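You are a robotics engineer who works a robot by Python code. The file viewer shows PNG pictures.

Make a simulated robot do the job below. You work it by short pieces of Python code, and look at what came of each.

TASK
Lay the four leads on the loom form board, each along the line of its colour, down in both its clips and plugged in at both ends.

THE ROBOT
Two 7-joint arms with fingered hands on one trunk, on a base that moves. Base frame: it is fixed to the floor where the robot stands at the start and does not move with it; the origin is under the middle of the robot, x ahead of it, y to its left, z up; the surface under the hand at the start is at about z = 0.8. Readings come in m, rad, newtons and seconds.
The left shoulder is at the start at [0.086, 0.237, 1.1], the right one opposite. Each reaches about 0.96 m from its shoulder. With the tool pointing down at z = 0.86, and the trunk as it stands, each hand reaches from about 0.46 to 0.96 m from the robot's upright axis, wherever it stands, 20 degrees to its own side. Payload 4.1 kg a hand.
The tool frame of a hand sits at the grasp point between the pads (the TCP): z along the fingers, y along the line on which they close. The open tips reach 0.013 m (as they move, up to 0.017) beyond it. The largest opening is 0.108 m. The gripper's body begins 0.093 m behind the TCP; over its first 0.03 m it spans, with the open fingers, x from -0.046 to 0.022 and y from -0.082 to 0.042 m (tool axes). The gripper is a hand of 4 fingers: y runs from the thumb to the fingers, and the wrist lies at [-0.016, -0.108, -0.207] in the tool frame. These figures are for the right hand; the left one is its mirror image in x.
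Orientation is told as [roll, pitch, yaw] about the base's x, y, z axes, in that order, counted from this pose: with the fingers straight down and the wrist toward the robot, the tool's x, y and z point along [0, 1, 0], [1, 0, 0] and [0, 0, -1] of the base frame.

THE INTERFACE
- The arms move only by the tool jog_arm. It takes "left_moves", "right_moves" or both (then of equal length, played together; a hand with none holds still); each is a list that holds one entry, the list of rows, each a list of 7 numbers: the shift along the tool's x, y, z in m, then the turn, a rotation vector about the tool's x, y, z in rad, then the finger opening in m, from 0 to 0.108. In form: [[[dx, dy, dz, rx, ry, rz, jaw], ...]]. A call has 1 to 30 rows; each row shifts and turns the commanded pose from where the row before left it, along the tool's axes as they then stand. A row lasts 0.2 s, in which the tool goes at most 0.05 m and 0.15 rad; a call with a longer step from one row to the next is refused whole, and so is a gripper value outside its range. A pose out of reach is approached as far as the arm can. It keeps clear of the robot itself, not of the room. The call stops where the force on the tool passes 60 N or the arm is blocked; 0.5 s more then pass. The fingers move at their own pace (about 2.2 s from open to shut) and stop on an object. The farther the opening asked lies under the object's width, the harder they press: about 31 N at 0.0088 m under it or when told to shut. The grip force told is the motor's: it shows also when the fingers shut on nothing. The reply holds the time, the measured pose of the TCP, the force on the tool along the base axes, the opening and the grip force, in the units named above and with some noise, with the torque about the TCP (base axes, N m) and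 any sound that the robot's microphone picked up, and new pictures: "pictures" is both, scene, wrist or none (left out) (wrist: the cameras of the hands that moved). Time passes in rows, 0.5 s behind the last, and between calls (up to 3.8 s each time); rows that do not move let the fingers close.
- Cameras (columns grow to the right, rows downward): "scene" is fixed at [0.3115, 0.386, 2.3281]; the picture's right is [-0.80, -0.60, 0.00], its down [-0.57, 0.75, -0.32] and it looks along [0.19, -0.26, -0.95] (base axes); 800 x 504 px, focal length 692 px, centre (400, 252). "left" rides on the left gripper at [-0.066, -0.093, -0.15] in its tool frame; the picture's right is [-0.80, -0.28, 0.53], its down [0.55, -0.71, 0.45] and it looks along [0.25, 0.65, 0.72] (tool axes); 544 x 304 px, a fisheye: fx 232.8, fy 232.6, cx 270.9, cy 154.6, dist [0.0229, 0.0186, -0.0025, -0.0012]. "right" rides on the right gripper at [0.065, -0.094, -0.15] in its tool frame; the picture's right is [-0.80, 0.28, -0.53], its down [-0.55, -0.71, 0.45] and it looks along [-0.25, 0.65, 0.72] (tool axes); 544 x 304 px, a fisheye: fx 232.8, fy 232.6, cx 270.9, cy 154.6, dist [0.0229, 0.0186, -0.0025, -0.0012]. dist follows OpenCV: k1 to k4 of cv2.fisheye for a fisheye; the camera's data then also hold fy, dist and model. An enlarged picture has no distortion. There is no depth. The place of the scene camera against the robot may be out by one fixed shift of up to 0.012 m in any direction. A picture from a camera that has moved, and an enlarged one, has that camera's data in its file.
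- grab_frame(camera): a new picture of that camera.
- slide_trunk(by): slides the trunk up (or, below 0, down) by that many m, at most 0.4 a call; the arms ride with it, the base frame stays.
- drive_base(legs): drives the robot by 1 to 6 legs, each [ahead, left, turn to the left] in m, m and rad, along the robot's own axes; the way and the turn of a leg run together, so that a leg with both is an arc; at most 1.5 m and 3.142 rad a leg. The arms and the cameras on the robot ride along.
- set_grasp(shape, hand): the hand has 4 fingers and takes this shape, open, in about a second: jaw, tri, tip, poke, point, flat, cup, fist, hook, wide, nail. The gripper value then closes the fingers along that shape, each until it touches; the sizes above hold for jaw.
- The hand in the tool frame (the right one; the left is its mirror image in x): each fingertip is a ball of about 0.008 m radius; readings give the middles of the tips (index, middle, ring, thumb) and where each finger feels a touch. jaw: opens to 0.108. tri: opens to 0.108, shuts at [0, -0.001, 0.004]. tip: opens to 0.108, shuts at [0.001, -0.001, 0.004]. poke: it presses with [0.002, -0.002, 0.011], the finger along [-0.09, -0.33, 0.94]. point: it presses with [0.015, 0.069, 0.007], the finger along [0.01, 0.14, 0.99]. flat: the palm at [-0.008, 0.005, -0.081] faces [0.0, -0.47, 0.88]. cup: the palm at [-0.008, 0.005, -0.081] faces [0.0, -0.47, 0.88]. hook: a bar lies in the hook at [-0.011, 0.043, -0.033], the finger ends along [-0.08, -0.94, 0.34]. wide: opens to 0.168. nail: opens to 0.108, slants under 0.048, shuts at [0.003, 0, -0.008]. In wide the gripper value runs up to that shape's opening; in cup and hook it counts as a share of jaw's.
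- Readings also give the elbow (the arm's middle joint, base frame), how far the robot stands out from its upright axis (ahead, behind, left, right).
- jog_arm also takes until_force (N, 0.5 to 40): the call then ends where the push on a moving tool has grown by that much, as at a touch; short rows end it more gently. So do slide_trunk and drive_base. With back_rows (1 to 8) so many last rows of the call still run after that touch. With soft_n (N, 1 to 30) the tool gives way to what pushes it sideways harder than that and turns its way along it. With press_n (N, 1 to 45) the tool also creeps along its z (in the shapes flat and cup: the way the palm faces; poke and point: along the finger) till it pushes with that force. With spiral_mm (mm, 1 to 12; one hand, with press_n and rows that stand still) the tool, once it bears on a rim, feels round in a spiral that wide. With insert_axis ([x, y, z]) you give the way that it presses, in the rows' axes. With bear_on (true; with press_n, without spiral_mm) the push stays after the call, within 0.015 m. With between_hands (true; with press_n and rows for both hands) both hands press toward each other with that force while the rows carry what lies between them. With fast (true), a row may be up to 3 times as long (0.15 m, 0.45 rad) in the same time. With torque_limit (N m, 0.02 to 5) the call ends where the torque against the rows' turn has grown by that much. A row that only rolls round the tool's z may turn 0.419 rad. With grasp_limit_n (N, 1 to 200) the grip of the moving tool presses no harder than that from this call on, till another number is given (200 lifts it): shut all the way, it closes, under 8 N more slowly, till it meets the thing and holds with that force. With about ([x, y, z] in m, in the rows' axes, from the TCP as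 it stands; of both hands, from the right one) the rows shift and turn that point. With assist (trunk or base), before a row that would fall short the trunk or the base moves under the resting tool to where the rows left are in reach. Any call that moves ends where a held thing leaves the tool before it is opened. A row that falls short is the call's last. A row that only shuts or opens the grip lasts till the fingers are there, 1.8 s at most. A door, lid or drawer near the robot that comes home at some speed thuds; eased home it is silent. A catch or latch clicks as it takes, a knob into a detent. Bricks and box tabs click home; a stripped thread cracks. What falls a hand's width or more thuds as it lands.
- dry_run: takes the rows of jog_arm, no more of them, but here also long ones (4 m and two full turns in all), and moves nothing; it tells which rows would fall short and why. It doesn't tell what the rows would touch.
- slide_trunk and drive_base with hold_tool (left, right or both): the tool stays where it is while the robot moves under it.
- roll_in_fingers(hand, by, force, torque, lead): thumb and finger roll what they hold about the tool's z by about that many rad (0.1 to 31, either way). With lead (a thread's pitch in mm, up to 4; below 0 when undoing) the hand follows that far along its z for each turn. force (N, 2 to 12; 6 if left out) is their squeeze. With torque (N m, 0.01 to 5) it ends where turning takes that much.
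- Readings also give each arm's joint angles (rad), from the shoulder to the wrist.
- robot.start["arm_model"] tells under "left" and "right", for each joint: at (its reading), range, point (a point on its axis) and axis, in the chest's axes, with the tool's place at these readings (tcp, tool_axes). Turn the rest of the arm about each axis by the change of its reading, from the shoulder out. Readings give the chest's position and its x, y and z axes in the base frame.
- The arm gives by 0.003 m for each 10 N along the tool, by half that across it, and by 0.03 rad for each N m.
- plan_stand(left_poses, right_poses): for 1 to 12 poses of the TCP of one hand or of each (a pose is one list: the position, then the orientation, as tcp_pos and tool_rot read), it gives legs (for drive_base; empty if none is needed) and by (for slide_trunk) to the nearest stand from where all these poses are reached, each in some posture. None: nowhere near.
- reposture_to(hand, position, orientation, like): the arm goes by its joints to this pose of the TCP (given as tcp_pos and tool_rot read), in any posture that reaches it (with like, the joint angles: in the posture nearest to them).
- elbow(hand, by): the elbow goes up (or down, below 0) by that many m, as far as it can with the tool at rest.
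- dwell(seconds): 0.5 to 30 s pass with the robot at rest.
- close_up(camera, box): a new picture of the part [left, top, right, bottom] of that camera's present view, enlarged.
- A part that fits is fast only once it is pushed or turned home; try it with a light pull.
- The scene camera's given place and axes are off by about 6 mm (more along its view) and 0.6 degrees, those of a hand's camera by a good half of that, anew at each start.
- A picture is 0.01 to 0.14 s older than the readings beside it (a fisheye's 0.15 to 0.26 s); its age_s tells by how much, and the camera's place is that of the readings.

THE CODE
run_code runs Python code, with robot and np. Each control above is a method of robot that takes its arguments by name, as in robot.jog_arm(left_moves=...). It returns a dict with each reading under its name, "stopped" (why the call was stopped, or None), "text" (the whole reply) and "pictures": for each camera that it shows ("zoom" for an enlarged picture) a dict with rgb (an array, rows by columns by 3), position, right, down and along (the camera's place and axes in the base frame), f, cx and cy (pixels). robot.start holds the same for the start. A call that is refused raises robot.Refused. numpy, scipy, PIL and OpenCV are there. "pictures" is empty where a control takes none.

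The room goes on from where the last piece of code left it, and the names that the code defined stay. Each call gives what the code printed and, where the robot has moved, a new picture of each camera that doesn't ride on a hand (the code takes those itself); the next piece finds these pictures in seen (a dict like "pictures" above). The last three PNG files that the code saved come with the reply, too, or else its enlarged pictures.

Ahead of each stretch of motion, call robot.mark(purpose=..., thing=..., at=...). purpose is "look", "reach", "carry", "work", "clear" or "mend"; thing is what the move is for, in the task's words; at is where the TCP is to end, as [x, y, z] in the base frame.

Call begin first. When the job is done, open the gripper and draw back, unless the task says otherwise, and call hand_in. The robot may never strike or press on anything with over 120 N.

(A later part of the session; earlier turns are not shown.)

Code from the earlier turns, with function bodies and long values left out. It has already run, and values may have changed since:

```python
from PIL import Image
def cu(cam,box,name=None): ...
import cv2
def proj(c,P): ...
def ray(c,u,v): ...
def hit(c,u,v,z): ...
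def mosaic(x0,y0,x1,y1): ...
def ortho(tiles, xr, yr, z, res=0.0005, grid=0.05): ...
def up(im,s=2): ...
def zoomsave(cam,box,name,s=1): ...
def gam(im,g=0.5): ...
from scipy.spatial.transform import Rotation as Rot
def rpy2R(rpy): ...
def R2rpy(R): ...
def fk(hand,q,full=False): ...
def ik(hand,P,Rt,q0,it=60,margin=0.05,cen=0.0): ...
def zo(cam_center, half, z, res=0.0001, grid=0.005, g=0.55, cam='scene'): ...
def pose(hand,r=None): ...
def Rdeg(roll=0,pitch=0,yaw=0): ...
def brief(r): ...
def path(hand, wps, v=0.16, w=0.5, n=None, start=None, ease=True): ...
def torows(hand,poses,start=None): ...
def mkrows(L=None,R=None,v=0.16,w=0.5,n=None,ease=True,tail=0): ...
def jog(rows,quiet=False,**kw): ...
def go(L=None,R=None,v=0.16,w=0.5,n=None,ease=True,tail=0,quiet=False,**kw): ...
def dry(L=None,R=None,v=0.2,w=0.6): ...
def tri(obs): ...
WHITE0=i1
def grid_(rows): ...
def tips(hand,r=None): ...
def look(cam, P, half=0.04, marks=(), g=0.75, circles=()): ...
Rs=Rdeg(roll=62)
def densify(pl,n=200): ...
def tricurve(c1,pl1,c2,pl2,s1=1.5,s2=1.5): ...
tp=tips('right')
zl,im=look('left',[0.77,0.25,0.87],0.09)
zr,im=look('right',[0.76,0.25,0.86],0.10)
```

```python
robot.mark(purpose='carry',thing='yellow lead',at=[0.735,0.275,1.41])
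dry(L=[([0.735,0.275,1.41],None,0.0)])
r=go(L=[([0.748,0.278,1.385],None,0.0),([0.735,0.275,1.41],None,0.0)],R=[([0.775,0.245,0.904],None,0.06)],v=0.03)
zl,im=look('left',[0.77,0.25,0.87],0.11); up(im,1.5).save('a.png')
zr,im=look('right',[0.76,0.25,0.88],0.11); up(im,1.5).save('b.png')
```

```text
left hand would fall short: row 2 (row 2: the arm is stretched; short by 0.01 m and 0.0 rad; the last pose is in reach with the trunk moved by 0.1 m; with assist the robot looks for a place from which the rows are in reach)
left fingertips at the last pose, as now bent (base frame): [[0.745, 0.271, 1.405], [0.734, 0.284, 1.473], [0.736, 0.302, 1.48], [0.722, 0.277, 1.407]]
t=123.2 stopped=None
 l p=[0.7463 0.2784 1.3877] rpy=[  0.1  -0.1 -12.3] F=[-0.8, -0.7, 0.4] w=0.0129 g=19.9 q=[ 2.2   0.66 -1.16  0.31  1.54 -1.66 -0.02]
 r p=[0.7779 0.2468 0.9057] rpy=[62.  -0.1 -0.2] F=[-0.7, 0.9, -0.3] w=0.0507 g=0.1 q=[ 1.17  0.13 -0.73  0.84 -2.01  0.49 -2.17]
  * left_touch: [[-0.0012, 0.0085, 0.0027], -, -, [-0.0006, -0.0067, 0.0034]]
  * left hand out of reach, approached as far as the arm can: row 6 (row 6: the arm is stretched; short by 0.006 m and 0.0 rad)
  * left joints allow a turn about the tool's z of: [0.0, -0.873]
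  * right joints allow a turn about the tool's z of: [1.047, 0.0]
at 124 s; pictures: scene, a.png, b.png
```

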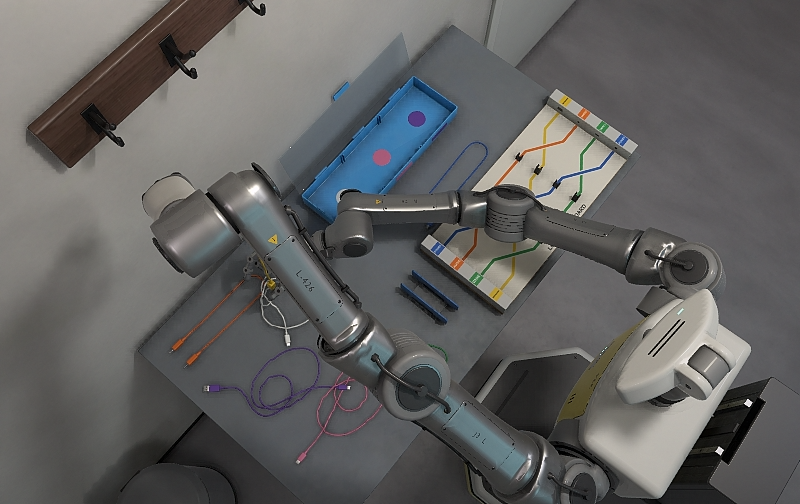

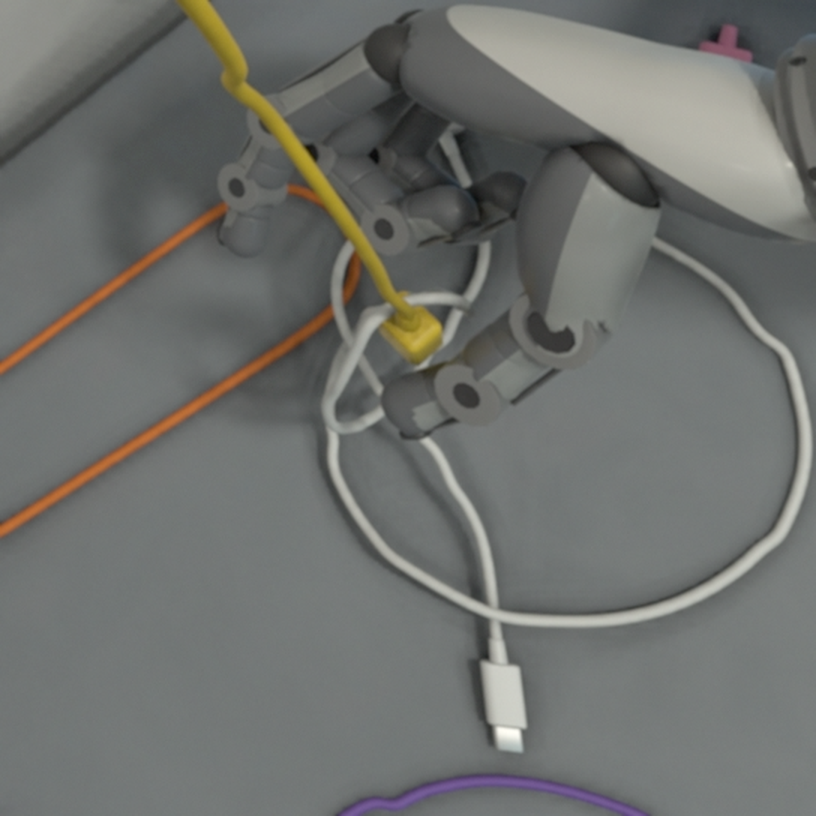

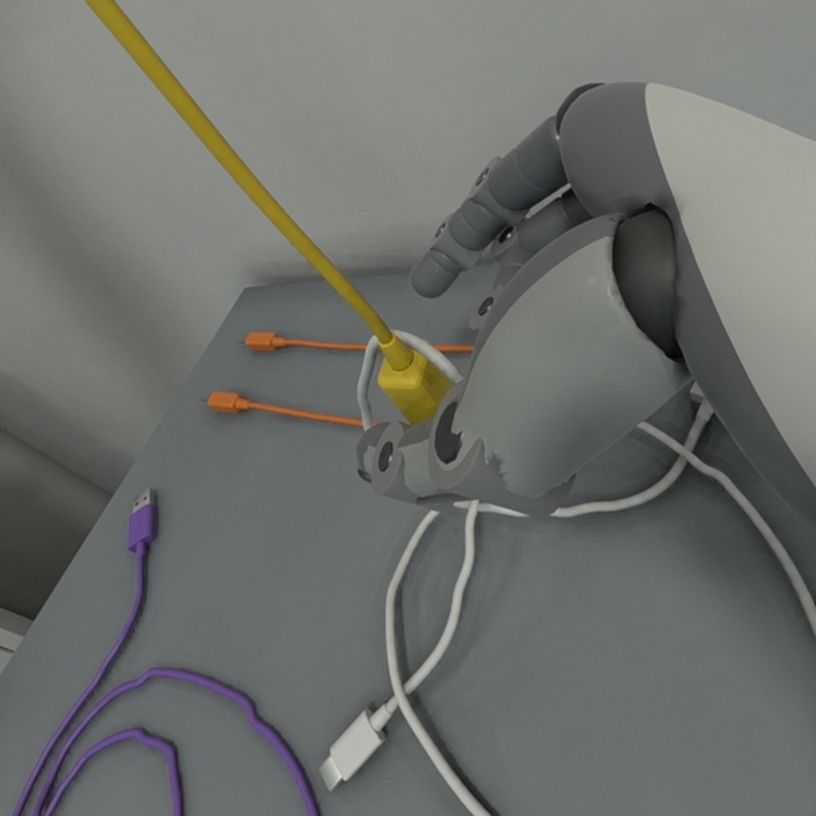

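```python
robot.mark(purpose='carry',thing='yellow lead',at=[0.69,0.275,1.39])
pl,Rl=pose('left')
r=go(L=[(pl+[-0.004,0,0],None,0.0),([0.69,0.275,1.39],None,0.0)],R=[([0.77,0.19,0.925],None,0.06),([0.74,0.13,0.96],None,0.06)],v=0.05)
zl,im=look('left',[0.75,0.25,0.87],0.12); up(im,1.5).save('a.png')
zr,im=look('right',[0.74,0.25,0.88],0.11); up(im,1.5).save('b.png')
```

```text
t=128.0 stopped=None
 l p=[0.6882 0.2742 1.389 ] rpy=[  0.2  -0.2 -12.3] F=[0.0, -0.5, -1.0] w=0.0129 g=20.2 q=[ 2.13  1.01 -1.17  1.06  1.67 -1.68  0.38]
 r p=[0.7411 0.1299 0.9591] rpy=[62.  -0.1 -0.2] F=[-0.4, 0.3, -0.5] w=0.0593 g=0.0 q=[ 1.06  0.44 -0.69  1.32 -2.06  0.69 -1.96]
  * left_touch: [[-0.0004, 0.0074, 0.0033], -, -, [-0.001, -0.0072, 0.0033]]
  * left joints allow a turn about the tool's z of: [0.524, -1.396]
  * right joints allow a turn about the tool's z of: [1.92, -0.175]
at 129 s; pictures: scene, a.png, b.png
```

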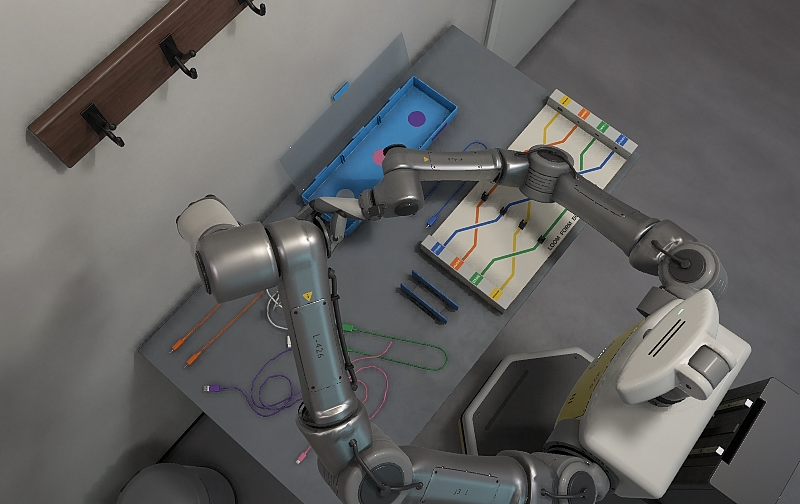

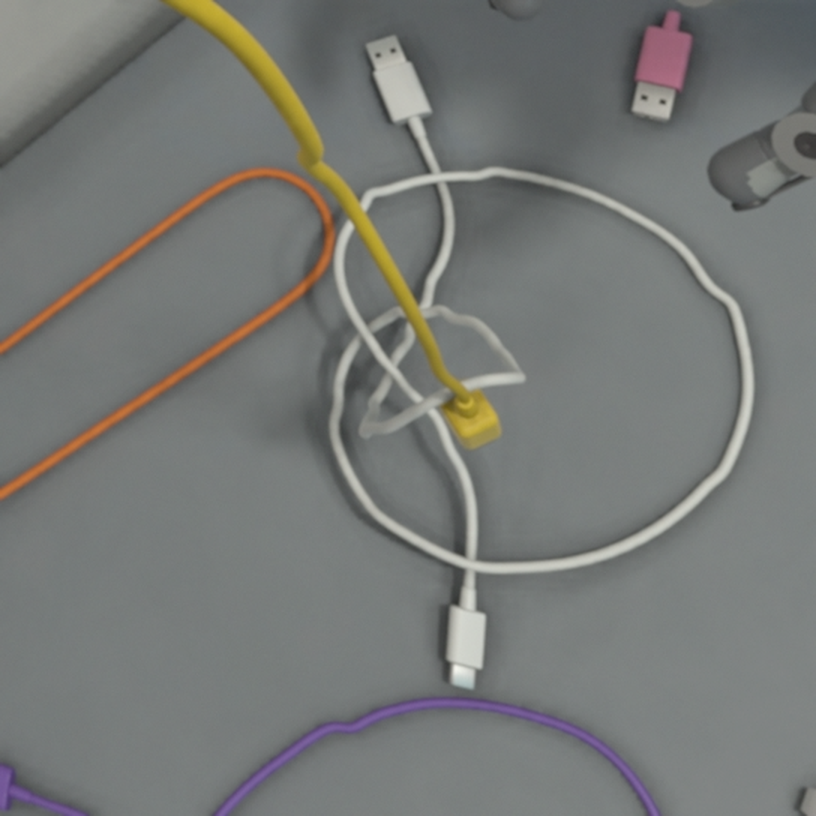

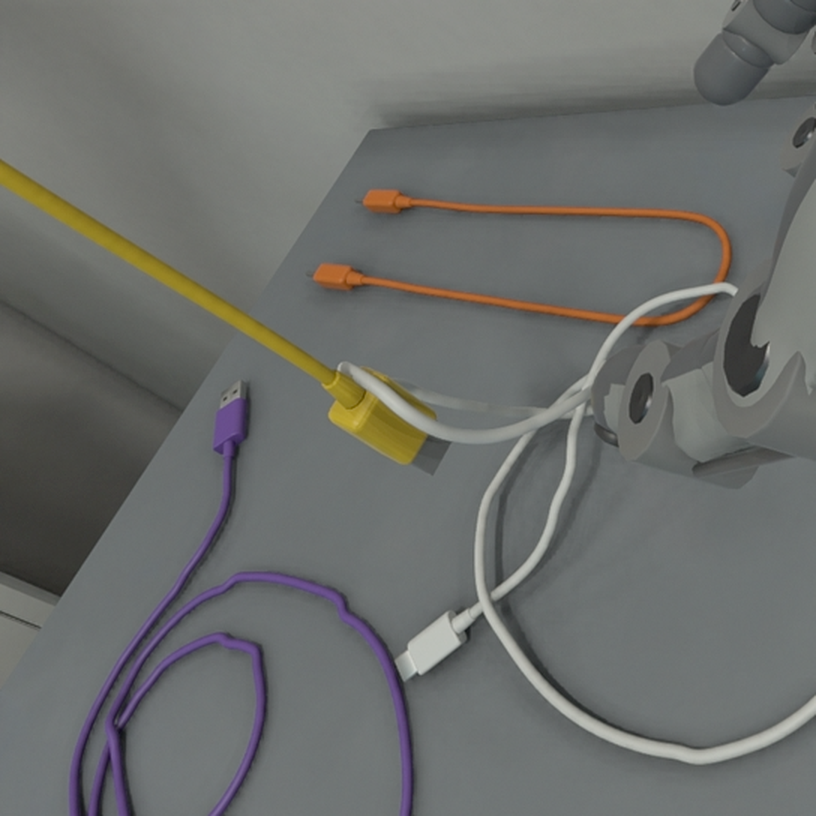

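```python
robot.mark(purpose='carry',thing='yellow lead',at=[0.625,0.27,1.36])
r=go(L=[([0.66,0.273,1.368],None,0.0),([0.625,0.27,1.36],None,0.0)],v=0.04)
zl,im=look('left',[0.72,0.25,0.85],0.13); up(im,1.5).save('a.png')
zr,im=look('right',[0.70,0.25,0.86],0.11); up(im,1.5).save('b.png')
```

```text
t=131.3 stopped=None
 l p=[0.6241 0.2708 1.3606] rpy=[  0.2  -0.2 -12.3] F=[0.7, 0.0, -0.5] w=0.0129 g=19.9 q=[ 2.08  1.2  -1.11  1.47  1.74 -1.68  0.6 ]
 r p=[0.7415 0.1307 0.9582] rpy=[62.  -0.1 -0.2] F=[0.0, 0.8, -0.4] w=0.0593 g=0.0 q=[ 1.06  0.44 -0.69  1.31 -2.06  0.69 -1.96]
  * left_touch: [[-0.0012, 0.0076, 0.0028], -, -, [-0.0004, -0.0069, 0.0029]]
  * left joints allow a turn about the tool's z of: [1.222, -1.92]
at 132 s; pictures: scene, a.png, b.png
```

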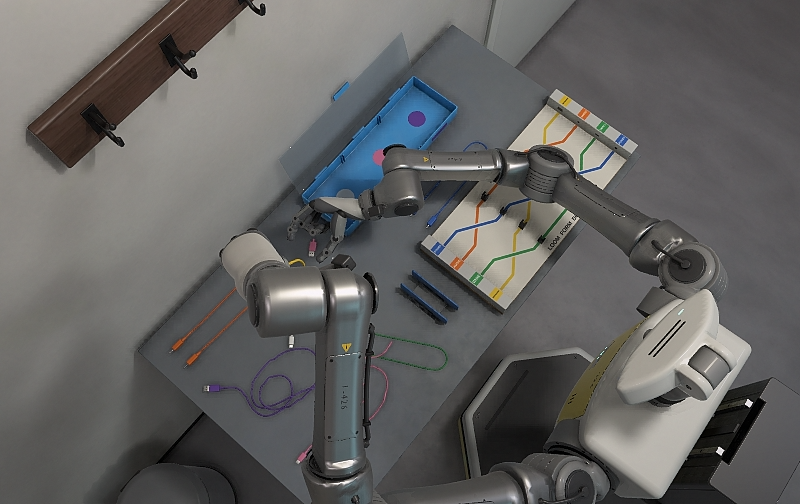

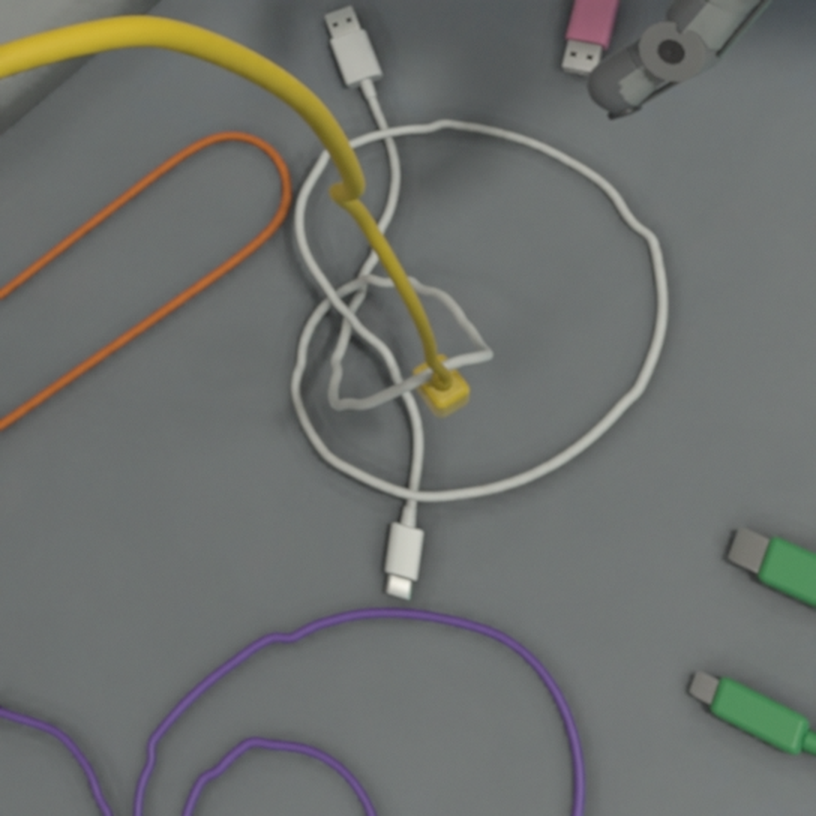

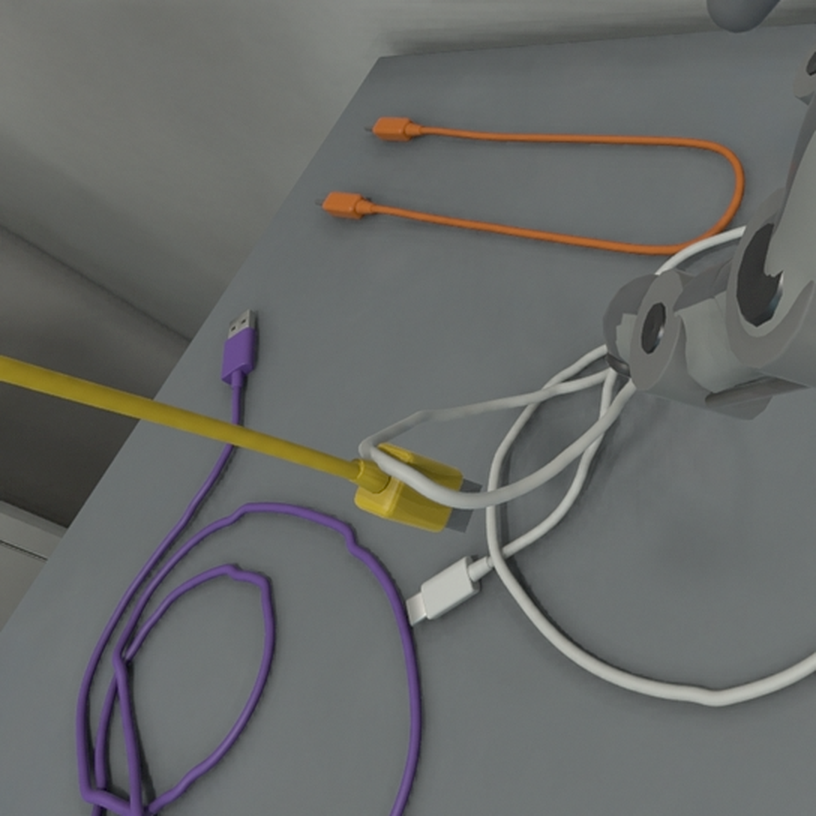

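```python
print('B rear',tri([(zl,442/1.5,385/1.5),(zr,378/1.5,478/1.5)]))
print('ring right');_=tricurve(zr,[(385,462),(410,480),(440,497),(470,500),(520,487),(570,455),(620,400)],zl,[(420,378),(445,365),(470,358),(490,353),(478,335),(455,303),(430,288),(400,280),(372,280)])
print('ring left');_=tricurve(zr,[(365,450),(385,433),(425,415),(480,407),(560,390)],zl,[(430,372),(400,387),(370,400),(340,405),(334,385),(340,350),(355,305),(365,283)])
zl2,im=look('left',[0.70,0.235,0.88],0.05,g=0.7); up(im,1.5).save('a.png')
zr2,im=look('right',[0.70,0.235,0.88],0.05,g=0.7); up(im,1.5).save('b.png')
```

```text
B rear (array([0.68347269, 0.23272448, 0.90157897]), [0.0012000049171927707, 0.0012000049171925825])
ring right
(385, 462) [array([0.684, 0.213, 0.921])]
(410, 480) [array([0.686, 0.225, 0.899]), array([0.684, 0.213, 0.911])]
(440, 497) [array([0.686, 0.22 , 0.892]), array([0.684, 0.213, 0.9  ])]
(470, 500) [array([0.688, 0.22 , 0.882]), array([0.687, 0.213, 0.89 ])]
(520, 487) [array([0.7  , 0.229, 0.855]), array([0.695, 0.212, 0.874])]
(570, 455) [array([0.708, 0.21 , 0.862])]
(620, 400) [array([0.731, 0.214, 0.842])]
ring left
(365, 450) [array([0.69 , 0.243, 0.901])]
(385, 433) [array([0.699, 0.258, 0.884])]
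(425, 415) [array([0.711, 0.265, 0.866])]
(480, 407) [array([0.721, 0.263, 0.847])]
(560, 390) [array([0.737, 0.251, 0.826])]
at 133 s; pictures: a.png, b.png
```

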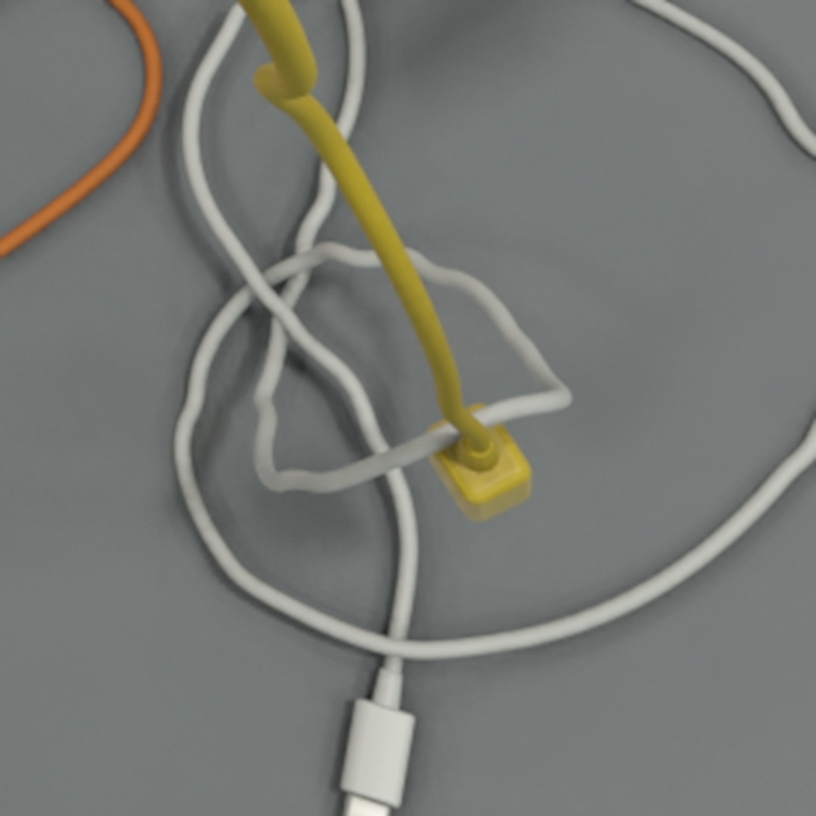

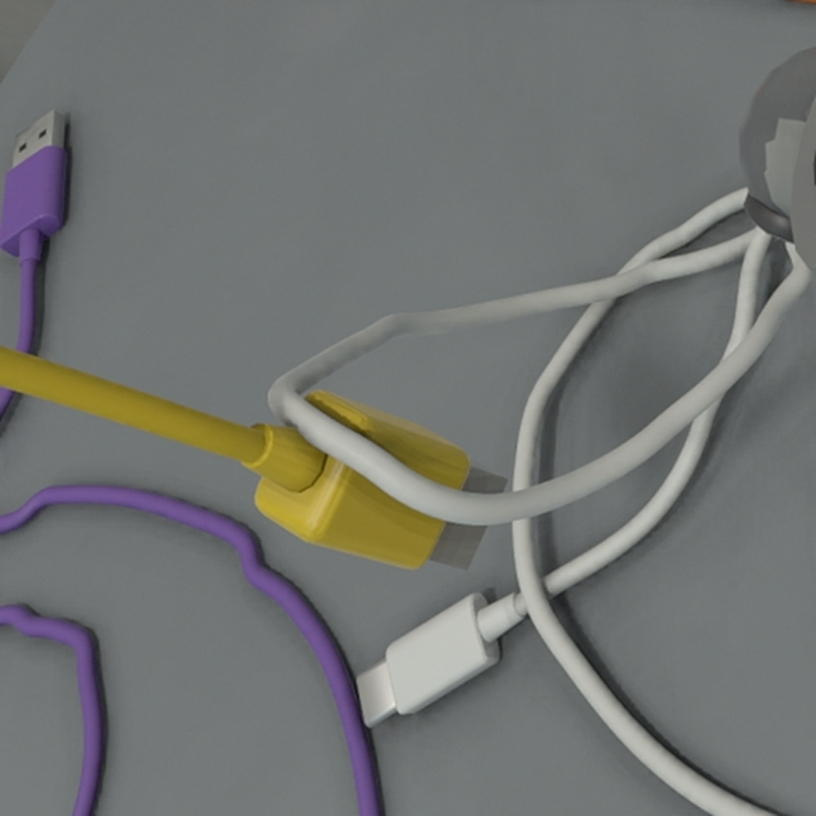

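```python
robot.mark(purpose='mend',thing='white cable caught on the yellow lead',at=[0.689,0.208,0.889])
rows=mkrows(R=[([0.695,0.175,0.91],Rs,0.03),([0.689,0.208,0.8895],Rs,0.022)],v=0.08)
rows['right']+=[[0,0,0,0,0,0,0.022],[0,0,0,0,0,0,0.0]]+[[0,0,0,0,0,0,0.0]]*3
r=jog(rows,grasp_limit_n=10)
zl2,im=look('left',[0.70,0.235,0.88],0.06,g=0.7); up(im,1.5).save('a.png')
zr2,im=look('right',[0.70,0.235,0.88],0.06,g=0.7); up(im,1.5).save('b.png')
```

```text
t=137.3 stopped=None
 l p=[0.6239 0.271  1.3607] rpy=[  0.2  -0.2 -12.3] F=[0.1, 0.1, -1.5] w=0.0129 g=20.1 q=[ 2.08  1.2  -1.11  1.47  1.74 -1.68  0.6 ]
 r p=[0.6886 0.2082 0.8891] rpy=[62.  -0.1 -0.2] F=[-0.5, -0.8, -0.3] w=0.0000 g=10.1 q=[ 0.97  0.29 -0.73  1.38 -2.38  0.67 -1.75]
  * left_touch: [[-0.0011, 0.0083, 0.0026], -, -, [-0.0006, -0.0065, 0.0029]]
  * right joints allow a turn about the tool's z of: [2.094, -0.349]
at 139 s; pictures: scene, a.png, b.png
```

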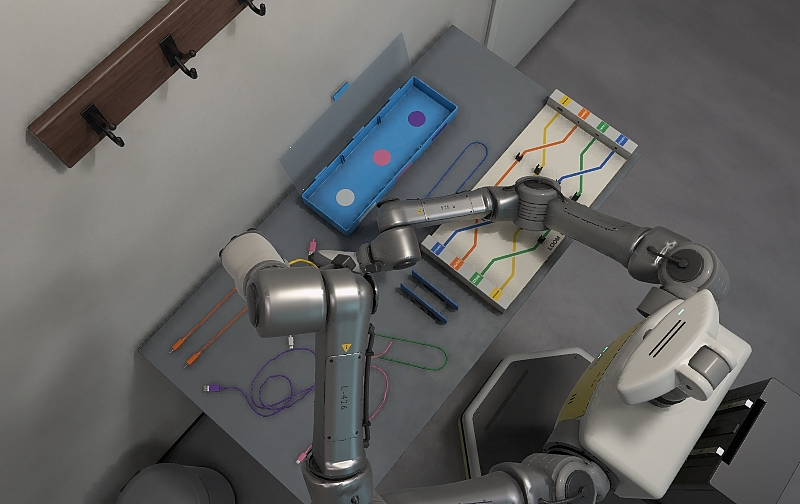

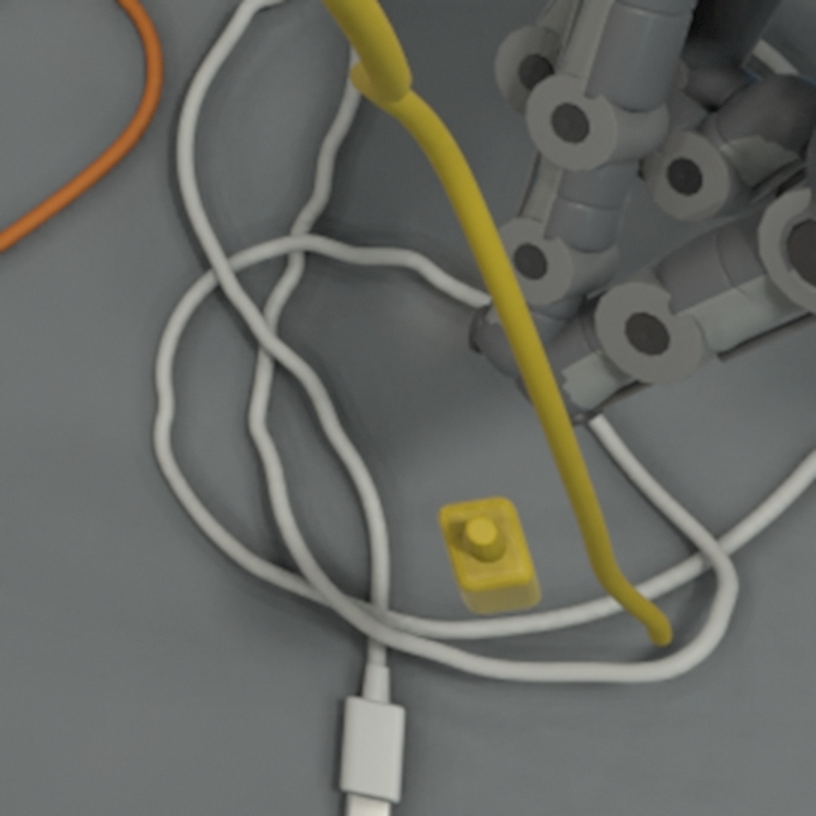

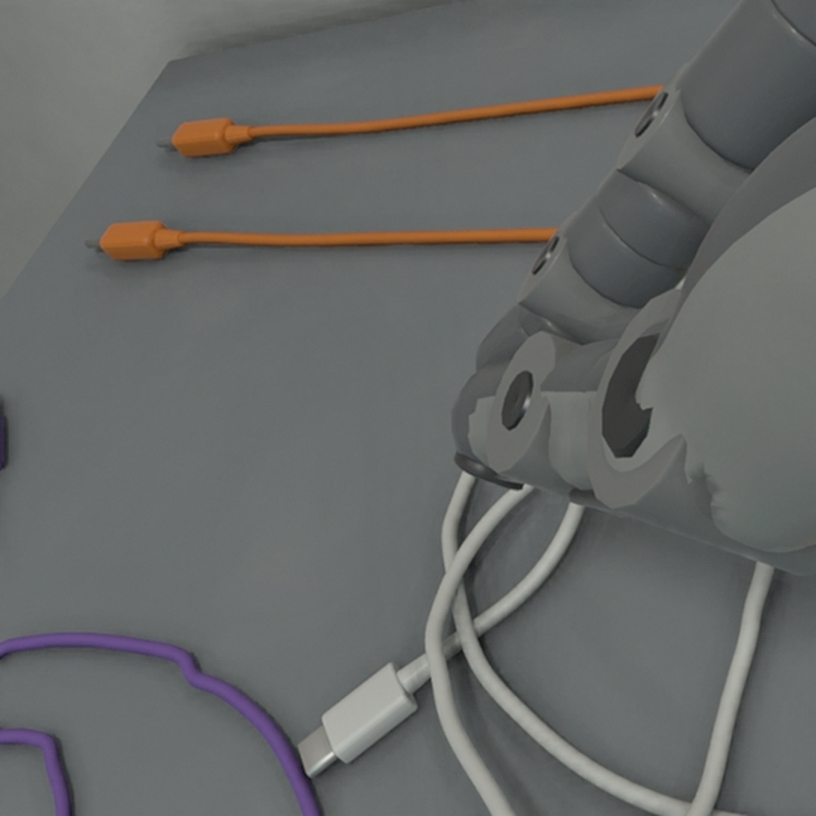

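```python
def ymask(im):
    hsv=cv2.cvtColor(im,cv2.COLOR_RGB2HSV); return (hsv[...,0]>18)&(hsv[...,0]<34)&(hsv[...,1]>130)
ims=[]
for k in range(3):
    zl2,im=look('left',[0.66,0.235,0.89],0.09,g=0.7); ims.append(im)
Image.fromarray(np.hstack(ims)).save('a.png')
i2=zo((0.745,0.25),(0.14,0.16),0.803,0.0004,0.02,g=0.8,cam='left')
Image.fromarray(np.hstack([WHITE0,i2])).save('b.png')
zr2,im=look('right',[0.64,0.235,0.89],0.06,g=0.7); up(im,1.5).save('c.png')
```

```text
at 145 s; pictures: a.png, b.png, c.png
```

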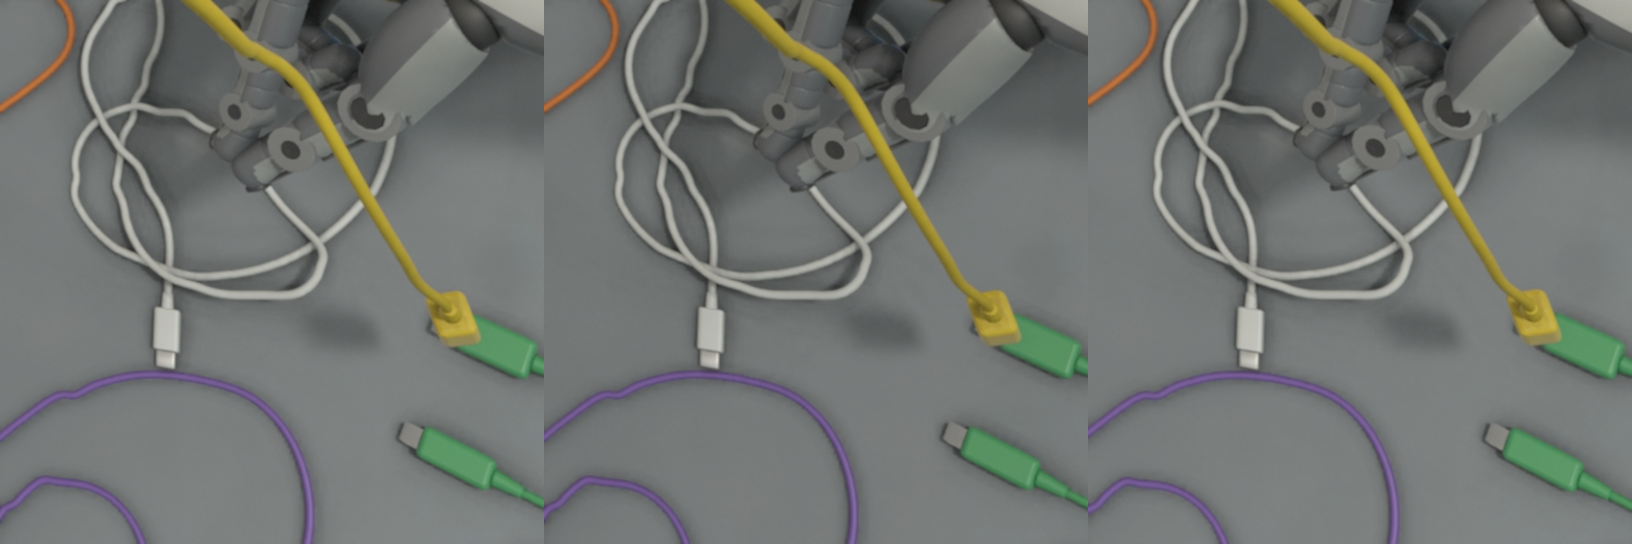

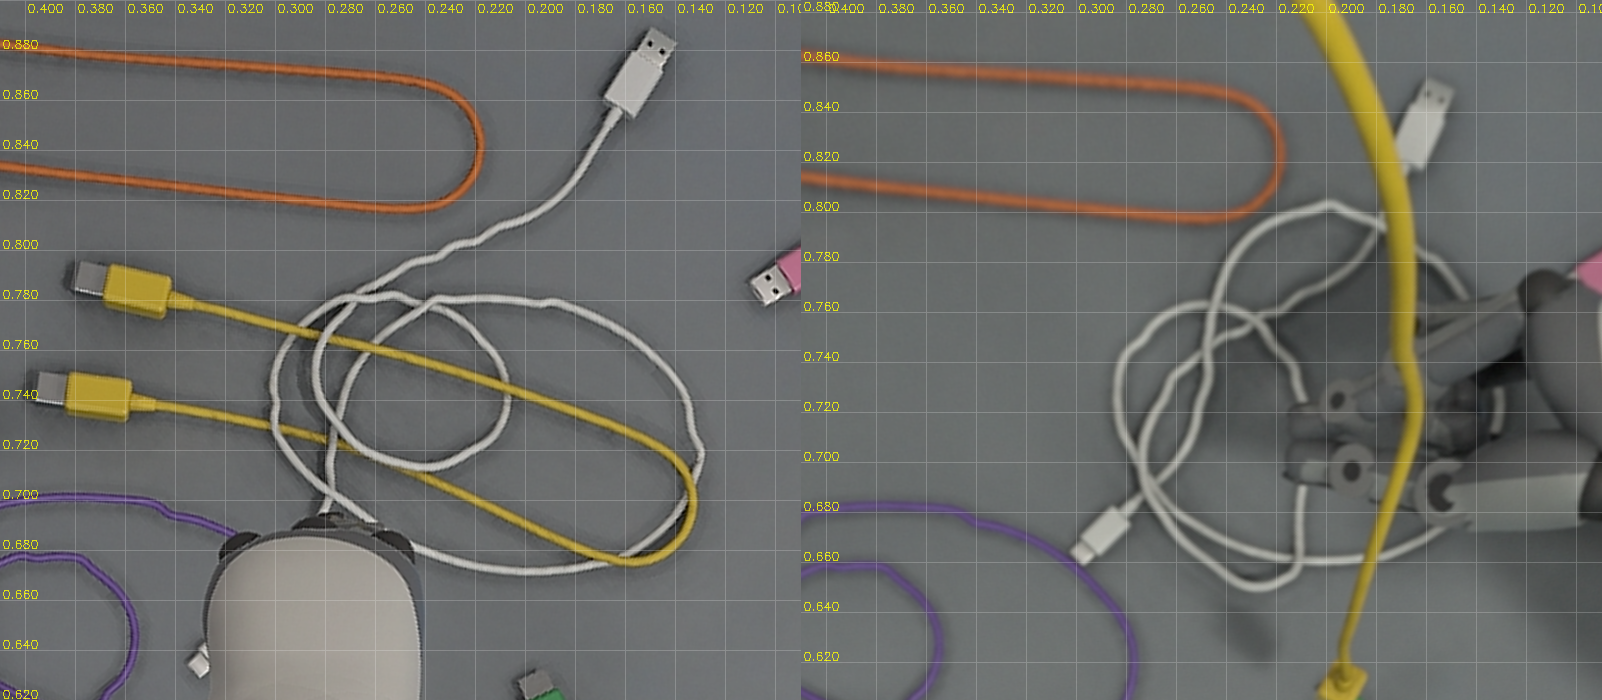

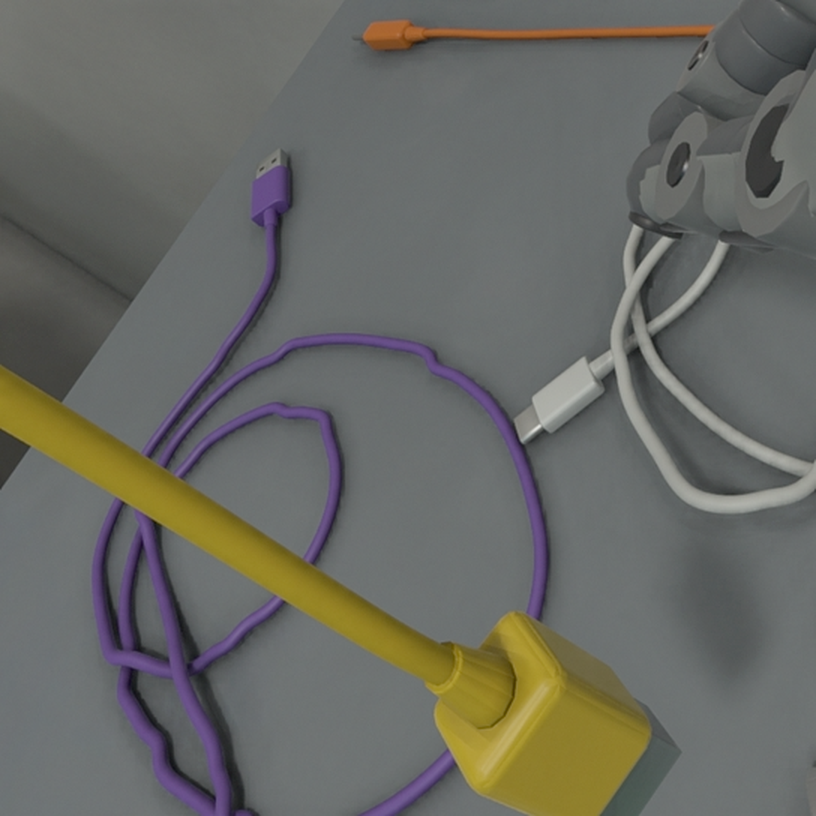

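```python
from scipy.optimize import least_squares
HUE={'yellow':(18,34,120),'orange':(5,17,120),'green':(50,85,80),'blue':(98,122,100)}
def cmask(im,col):
    a,b,s=HUE[col]; hsv=cv2.cvtColor(cv2.GaussianBlur(im,(3,3),0.7),cv2.COLOR_RGB2HSV)
    m=((hsv[...,0]>=a)&(hsv[...,0]<=b)&(hsv[...,1]>s)&(hsv[...,2]>25)).astype(np.uint8)
    return cv2.morphologyEx(m,cv2.MORPH_OPEN,np.ones((3,3),np.uint8))
# plug frame: x toward the nose, origin in the middle of the body's front face, y width, z height
PL={'net':dict(L=0.025,W=0.0165,H=0.0135,r=0.0018,nose=(0.012,0.0117,0.008),rel=(0.010,0.0031,0.0025)),
    'aud':dict(L=0.025,W=0.0105,H=0.0105,r=0.0018,nose=(0.014,0.0035,0.0035),rel=(0.010,0.0031,0.0024)),
    'pow':dict(L=0.025,W=0.011,H=0.011,r=0.0018,nose=(0.0095,0.0055,0.0055),rel=(0.010,0.0031,0.0024)),
    'wide':dict(L=0.025,W=0.015,H=0.008,r=0.0018,nose=(0.010,0.012,0.0045),rel=(0.010,0.0031,0.0024)),
    'small':dict(L=0.025,W=0.012,H=0.0065,r=0.0018,nose=(0.0065,0.0084,0.0026),rel=(0.010,0.003,0.0024))}
_sp=np.array([[np.cos(a)*np.cos(b),np.sin(a)*np.cos(b),np.sin(b)] for a in np.linspace(0,np.pi/2,5) for b in np.linspace(0,np.pi/2,5)])
def parts(m):
    r=m['r']; B=[]
    for s in [(i,j,k) for i in(-1,1) for j in(-1,1) for k in(-1,1)]:
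        s=np.array(s); B.append(np.array([-m['L']/2,0,0])+s*(np.array([m['L'],m['W'],m['H']])/2-r)+s*_sp*r)
    a=np.linspace(0,2*np.pi,24,endpoint=False); l,r0,r1=m['rel']
    Rl=np.vstack([np.c_[np.full(24,-m['L']),r0*np.cos(a),r0*np.sin(a)],np.c_[np.full(24,-m['L']-l),r1*np.cos(a),r1*np.sin(a)]])
    n=m['nose']
    if n[1]==n[2]: N=np.vstack([np.c_[np.full(24,x),n[1]/2*np.cos(a),n[1]/2*np.sin(a)] for x in(0,n[0])])
    else: N=np.array([[x,y*n[1]/2,z*n[2]/2] for x in(0,n[0]) for y in(-1,1) for z in(-1,1)])
    return np.vstack(B),Rl,N
def hull(uv):
    return uv[cv2.convexHull(uv.astype(np.float32),returnPoints=False).ravel()]
def sdist(H,pts):
    A=H;Bv=np.roll(H,-1,0)-H; L2=(Bv**2).sum(1)+1e-12
    d=pts[:,None]-A[None]; t=np.clip((d*Bv).sum(2)/L2,0,1)
    dist=np.linalg.norm(d-t[...,None]*Bv,axis=2).min(1)
    cr=Bv[None,:,0]*d[...,1]-Bv[None,:,1]*d[...,0]
    ins=(cr>=0).all(1)|(cr<=0).all(1)
    return np.where(ins,-dist,dist)
def edgepts(c,col):
    m=cmask(c['rgb'],col); cs,_=cv2.findContours(m,cv2.RETR_LIST,cv2.CHAIN_APPROX_NONE)
    P=np.vstack([x[:,0] for x in cs if len(x)>12]).astype(float); h,w=m.shape
    P=P[(P[:,0]>1)&(P[:,0]<w-2)&(P[:,1]>1)&(P[:,1]<h-2)]
    g=cv2.GaussianBlur(m.astype(np.float32),(0,0),1.5); gx=cv2.Sobel(g,cv2.CV_32F,1,0);gy=cv2.Sobel(g,cv2.CV_32F,0,1)
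    n=-np.c_[gx[P[:,1].astype(int),P[:,0].astype(int)],gy[P[:,1].astype(int),P[:,0].astype(int)]]; n/=np.linalg.norm(n,axis=1)[:,None]+1e-9
    return P+0.5+0.5*n
def fitplug(cams,col,kind,p0,R0_,free=(),shift=False,scales=(0.003,0.001,0.0004,0.0002),prior=None,excl=None,verbose=True):
    m=dict(PL[kind]); E=[edgepts(c,col) for c in cams]; p=np.array(p0,float); R=R0_.copy(); sh=np.zeros(3)
    if excl:
        for i,poly in excl:
            E[i]=E[i][[cv2.pointPolygonTest(np.array(poly,np.float32),(float(u),float(v)),False)<0 for u,v in E[i]]]
    def model(x):
        mm=dict(m)
        for i,k in enumerate(free): mm[k]=m[k]+x[9+i]*1e-3
        return p+x[:3]*1e-3,Rot.from_rotvec(x[3:6]*0.05).as_matrix()@R,mm,sh+x[6:9]*1e-3
    def dists(x,sel=None):
        pp,RR,mm,s=model(x); B,Rl,N=parts(mm); out=[]
        for i,(c,e) in enumerate(zip(cams,E)):
            if sel is not None: e=e[sel[i]]
            q=pp+(s if i==1 else 0); k=((q-c['position'])@c['along'])/c['f']
            out.append(np.minimum(sdist(hull(proj(c,q+B@RR.T)),e),sdist(hull(proj(c,q+Rl@RR.T)),e))*k)
        return out
    for sc in scales:
        x=np.zeros(9+len(free)); D=dists(x); sel=[]
        for i,(c,e,d) in enumerate(zip(cams,E,D)):
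            q=p+(sh if i==1 else 0)
            a=proj(c,q+R@[-m['L']-m['rel'][0]+0.001,0,0]); b=proj(c,q+R@[-m['L'],0,0])
            beyond=((e-a)@(a-b)>0)&(sdist(hull(proj(c,q+parts(m)[0]@R.T)),e)*((q-c['position'])@c['along'])/c['f']>max(sc,0.0006))
            sel.append(np.where((d<3*sc+0.0004)&(d>-3*sc)&~beyond)[0][::2])
        def res(x):
            d=np.concatenate(dists(x,sel)); s=np.where(d<0,sc*0.6,sc*1.2)
            rr=np.sign(d)*np.sqrt(np.log1p((d/s)**2))*s/sc
            pp,RR,mm,s3=model(x)
            ex=[s3*(300 if shift else 1e6),x[:6]*0.02]
            if prior: ex.append(prior(pp,RR))
            return np.concatenate([rr]+ex)
        x=least_squares(res,x,diff_step=None,x_scale=1.0,max_nfev=25,method='lm').x
        p,R,m,sh=model(x)
    D=dists(np.zeros(9+len(free)),sel)
    if verbose: print('plug front',p.round(4),'axis',R[:,0].round(3),'width dir',R[:,1].round(3),{k:round(m[k],4) for k in free},'shift',sh.round(4),[(len(d),round(float(np.median(np.abs(d)))*1e3,2)) for d in D])
    return p,R,m,sh
def drawplug(c,p,R,m,g=0.7,marks=()):
    im=gam(c['rgb'],g).copy()
    for P,col in zip(parts(m),[(255,0,255),(255,0,255),(0,255,255)]):
        H=hull(proj(c,p+P@R.T)); cv2.polylines(im,[np.round((H-0.5)*16).astype(np.int32)],True,col,1,cv2.LINE_AA,4)
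    for mk in marks:
        u=proj(c,mk)-0.5; cv2.drawMarker(im,(int(round(u[0])),int(round(u[1]))),(255,0,0),cv2.MARKER_CROSS,11,1)
    return im
zlB,im=look('left',[0.66,0.235,0.89],0.09)
print(tri([(zlB,447,312),(zr2,485/1.5,700/1.5)]))
P0=tri([(zlB,447,312),(zr2,485/1.5,700/1.5)])[0]
cl,_=look('left',P0+[0,0,-0.012],0.03); cr,_=look('right',P0+[0,0,-0.012],0.035)
def Rplug(ax,wd):
    ax=np.array(ax,float);ax/=np.linalg.norm(ax);wd=np.array(wd,float);wd-=ax*(wd@ax);wd/=np.linalg.norm(wd);return np.c_[ax,wd,np.cross(ax,wd)]
pB,RB,mB,sh=fitplug([cl,cr],'yellow','net',P0+[0,0,-0.025],Rplug([0,0,-1],[0.8,0.55,0]),free=('W','H','L'),shift=True)
Image.fromarray(np.hstack([drawplug(cl,pB,RB,mB),drawplug(cr,pB+sh,RB,mB)])).save('a.png')
```

```text
(array([0.60056707, 0.1977394 , 0.90401281]), [0.0026737346919040515, 0.002673734691904065])
plug front [0.5984 0.1982 0.8778] axis [-0.009  0.002 -1.   ] width dir [ 0.475  0.88  -0.002] {'W': np.float64(0.0126), 'H': np.float64(0.0146), 'L': np.float64(0.0256)} shift [ 0.0057  0.0024 -0.0026] [(113, 0.09), (253, 0.06)]
at 148 s; pictures: a.png
```

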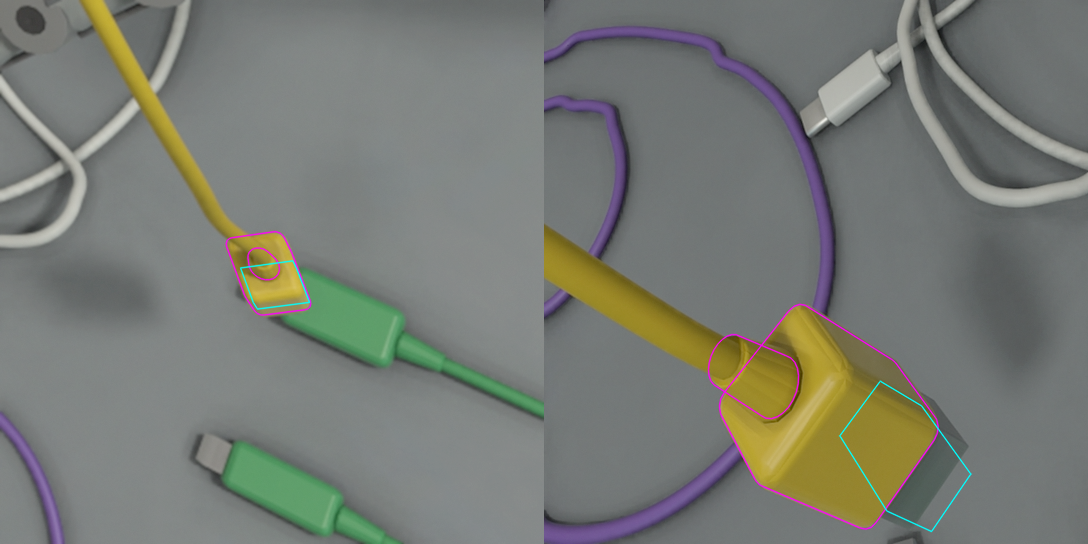

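```python
PL['net'].update(L=0.0255,W=0.015,H=0.013)
pB,RB,mB,sh=fitplug([cl,cr],'yellow','net',pB,Rplug([0,0,-1],[0.88,-0.475,0]),shift=True)
def Rfrom(ax,wd,lean,hand):
    # tool frame for a plug whose nose points to the ring-finger side; lean = fingers tilted toward the nose (deg)
    Rp=Rplug(ax,wd); x=Rp[:,0]*(-1 if hand=='right' else 1); y=Rp[:,1]; R=np.c_[x,y,np.cross(x,y)]
    return R@Rot.from_rotvec([0,np.radians(lean)*(-1 if hand=='right' else 1),0]).as_matrix()
RgB=Rfrom(RB[:,0],RB[:,1],18,'right'); print(np.degrees(R2rpy(RgB)),RgB[:,2])
G=pB+sh/2-0.015*RB[:,0]
pre=G-0.045*RgB[:,2]
robot.mark(purpose='reach',thing='yellow lead, second plug',at=[float(x) for x in G])
W_=[([0.665,0.145,0.915],None,0.02),(pre,RgB,0.04)]
dry(R=W_+[(G,RgB,0.03)])
```

```text
plug front [0.5997 0.1976 0.8674] axis [-0.009 -0.005 -1.   ] width dir [ 0.886 -0.464 -0.006] {} shift [0.0046 0.0048 0.0051] [(107, 0.12), (249, 0.08)]
[ 71.52969133   0.33104139 -27.61962727] [ 0.43809675  0.84125144 -0.31680789]
right hand would fall short: row 6, 7, 8, 9 (row 6: joint 5 at its end (1 is at the shoulder); short by 0.022 m and 0.122 rad; another posture of the arm reaches the last pose; with assist the robot looks for a place from which the rows are in reach)
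right fingertips at the last pose, as now bent (base frame): [[0.606, 0.202, 0.887], [0.574, 0.156, 0.894], [0.564, 0.145, 0.88], [0.596, 0.207, 0.886]]
at 148 s; pictures: scene
```

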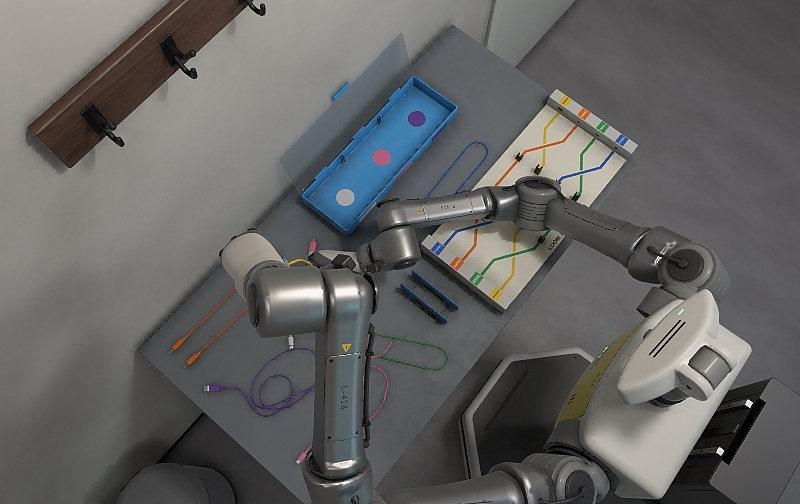

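```python
pl,Rl=pose('left'); Bp=np.array([0.601,0.1985,0.892])
Rz=Rot.from_euler('z',22,degrees=True).as_matrix()
pl2=np.r_[Bp[:2],0]+Rz@(pl-np.r_[Bp[:2],0]); Rl2=Rz@Rl
RgB=Rdeg(roll=72,yaw=-6); pre=Bp-0.045*RgB[:,2]
W_=[([0.665,0.15,0.91],None,0.02),(pre,RgB,0.04)]
dry(R=W_+[(Bp,RgB,0.03)]); dry(L=[(pl2,Rl2,0.0)]); print(pl2)
```

```text
every row is in reach
right fingertips at the last pose, as now bent (base frame): [[0.604, 0.202, 0.894], [0.591, 0.148, 0.9], [0.586, 0.134, 0.886], [0.593, 0.203, 0.893]]
every row is in reach
left fingertips at the last pose, as now bent (base frame): [[0.608, 0.274, 1.356], [0.592, 0.282, 1.424], [0.587, 0.299, 1.431], [0.584, 0.271, 1.358]]
[0.59507353 0.27429932 1.3607    ]
at 150 s; pictures: scene
```

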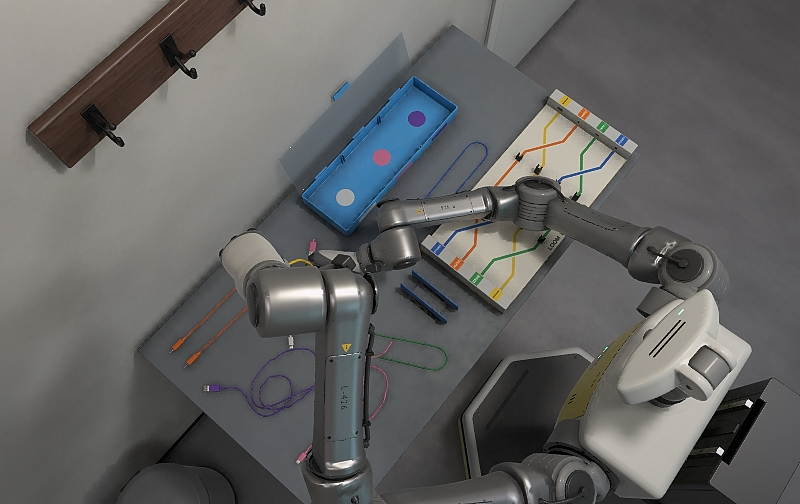

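```python
up5=np.array([0,0,0.05]); Bp=Bp+up5; pl2=pl2+up5; pre=Bp-0.04*RgB[:,2]
W_=[([0.665,0.15,0.93],None,0.02),(pre,RgB,0.04)]
a=dry(R=W_+[(Bp,RgB,0.03)]); b=dry(L=[(pl2,Rl2,0.0)])
if 'every row' in a['text'] and 'every row' in b['text']:
    robot.mark(purpose='reach',thing='yellow lead, second plug',at=[float(x) for x in Bp])
    r=go(L=[(pl2,Rl2,0.0)],R=W_,v=0.07,w=0.3,tail=2)
```

```text
every row is in reach
right fingertips at the last pose, as now bent (base frame): [[0.604, 0.202, 0.944], [0.591, 0.147, 0.95], [0.586, 0.134, 0.936], [0.593, 0.203, 0.943]]
every row is in reach
left fingertips at the last pose, as now bent (base frame): [[0.608, 0.274, 1.406], [0.592, 0.282, 1.474], [0.587, 0.299, 1.481], [0.584, 0.271, 1.408]]
t=154.8 stopped=stopped in row 11 (right hand): the arm was blocked (forearm on something outside); the commanded pose is now the measured one
 l p=[0.6012 0.2747 1.4006] rpy=[-0.1 -0.2  5.6] F=[1.1, -0.3, -0.6] w=0.0129 g=19.9 q=[ 2.2   1.17 -1.18  1.44  1.66 -1.83  0.86]
 r p=[0.628  0.152  0.9488] rpy=[67.8 -0.3 -3.7] F=[-0.7, -0.1, -0.7] w=0.0115 g=0.0 q=[ 0.84  0.4  -0.61  1.78 -2.52  0.86 -1.53]
  * left_touch: [[-0.001, 0.0074, 0.0032], -, -, [-0.0013, -0.0071, 0.0026]]
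  * left joints allow a turn about the tool's z of: [1.396, -1.396]
  * right joints allow a turn about the tool's z of: [4.014, -2.967]
  * the right forearm leant on something, up to 21 N
  * stops so far: 1
  * stopped in row 11 (right hand): the arm was blocked (forearm on something outside); the commanded pose is now the measured one
at 155 s; pictures: scene
```

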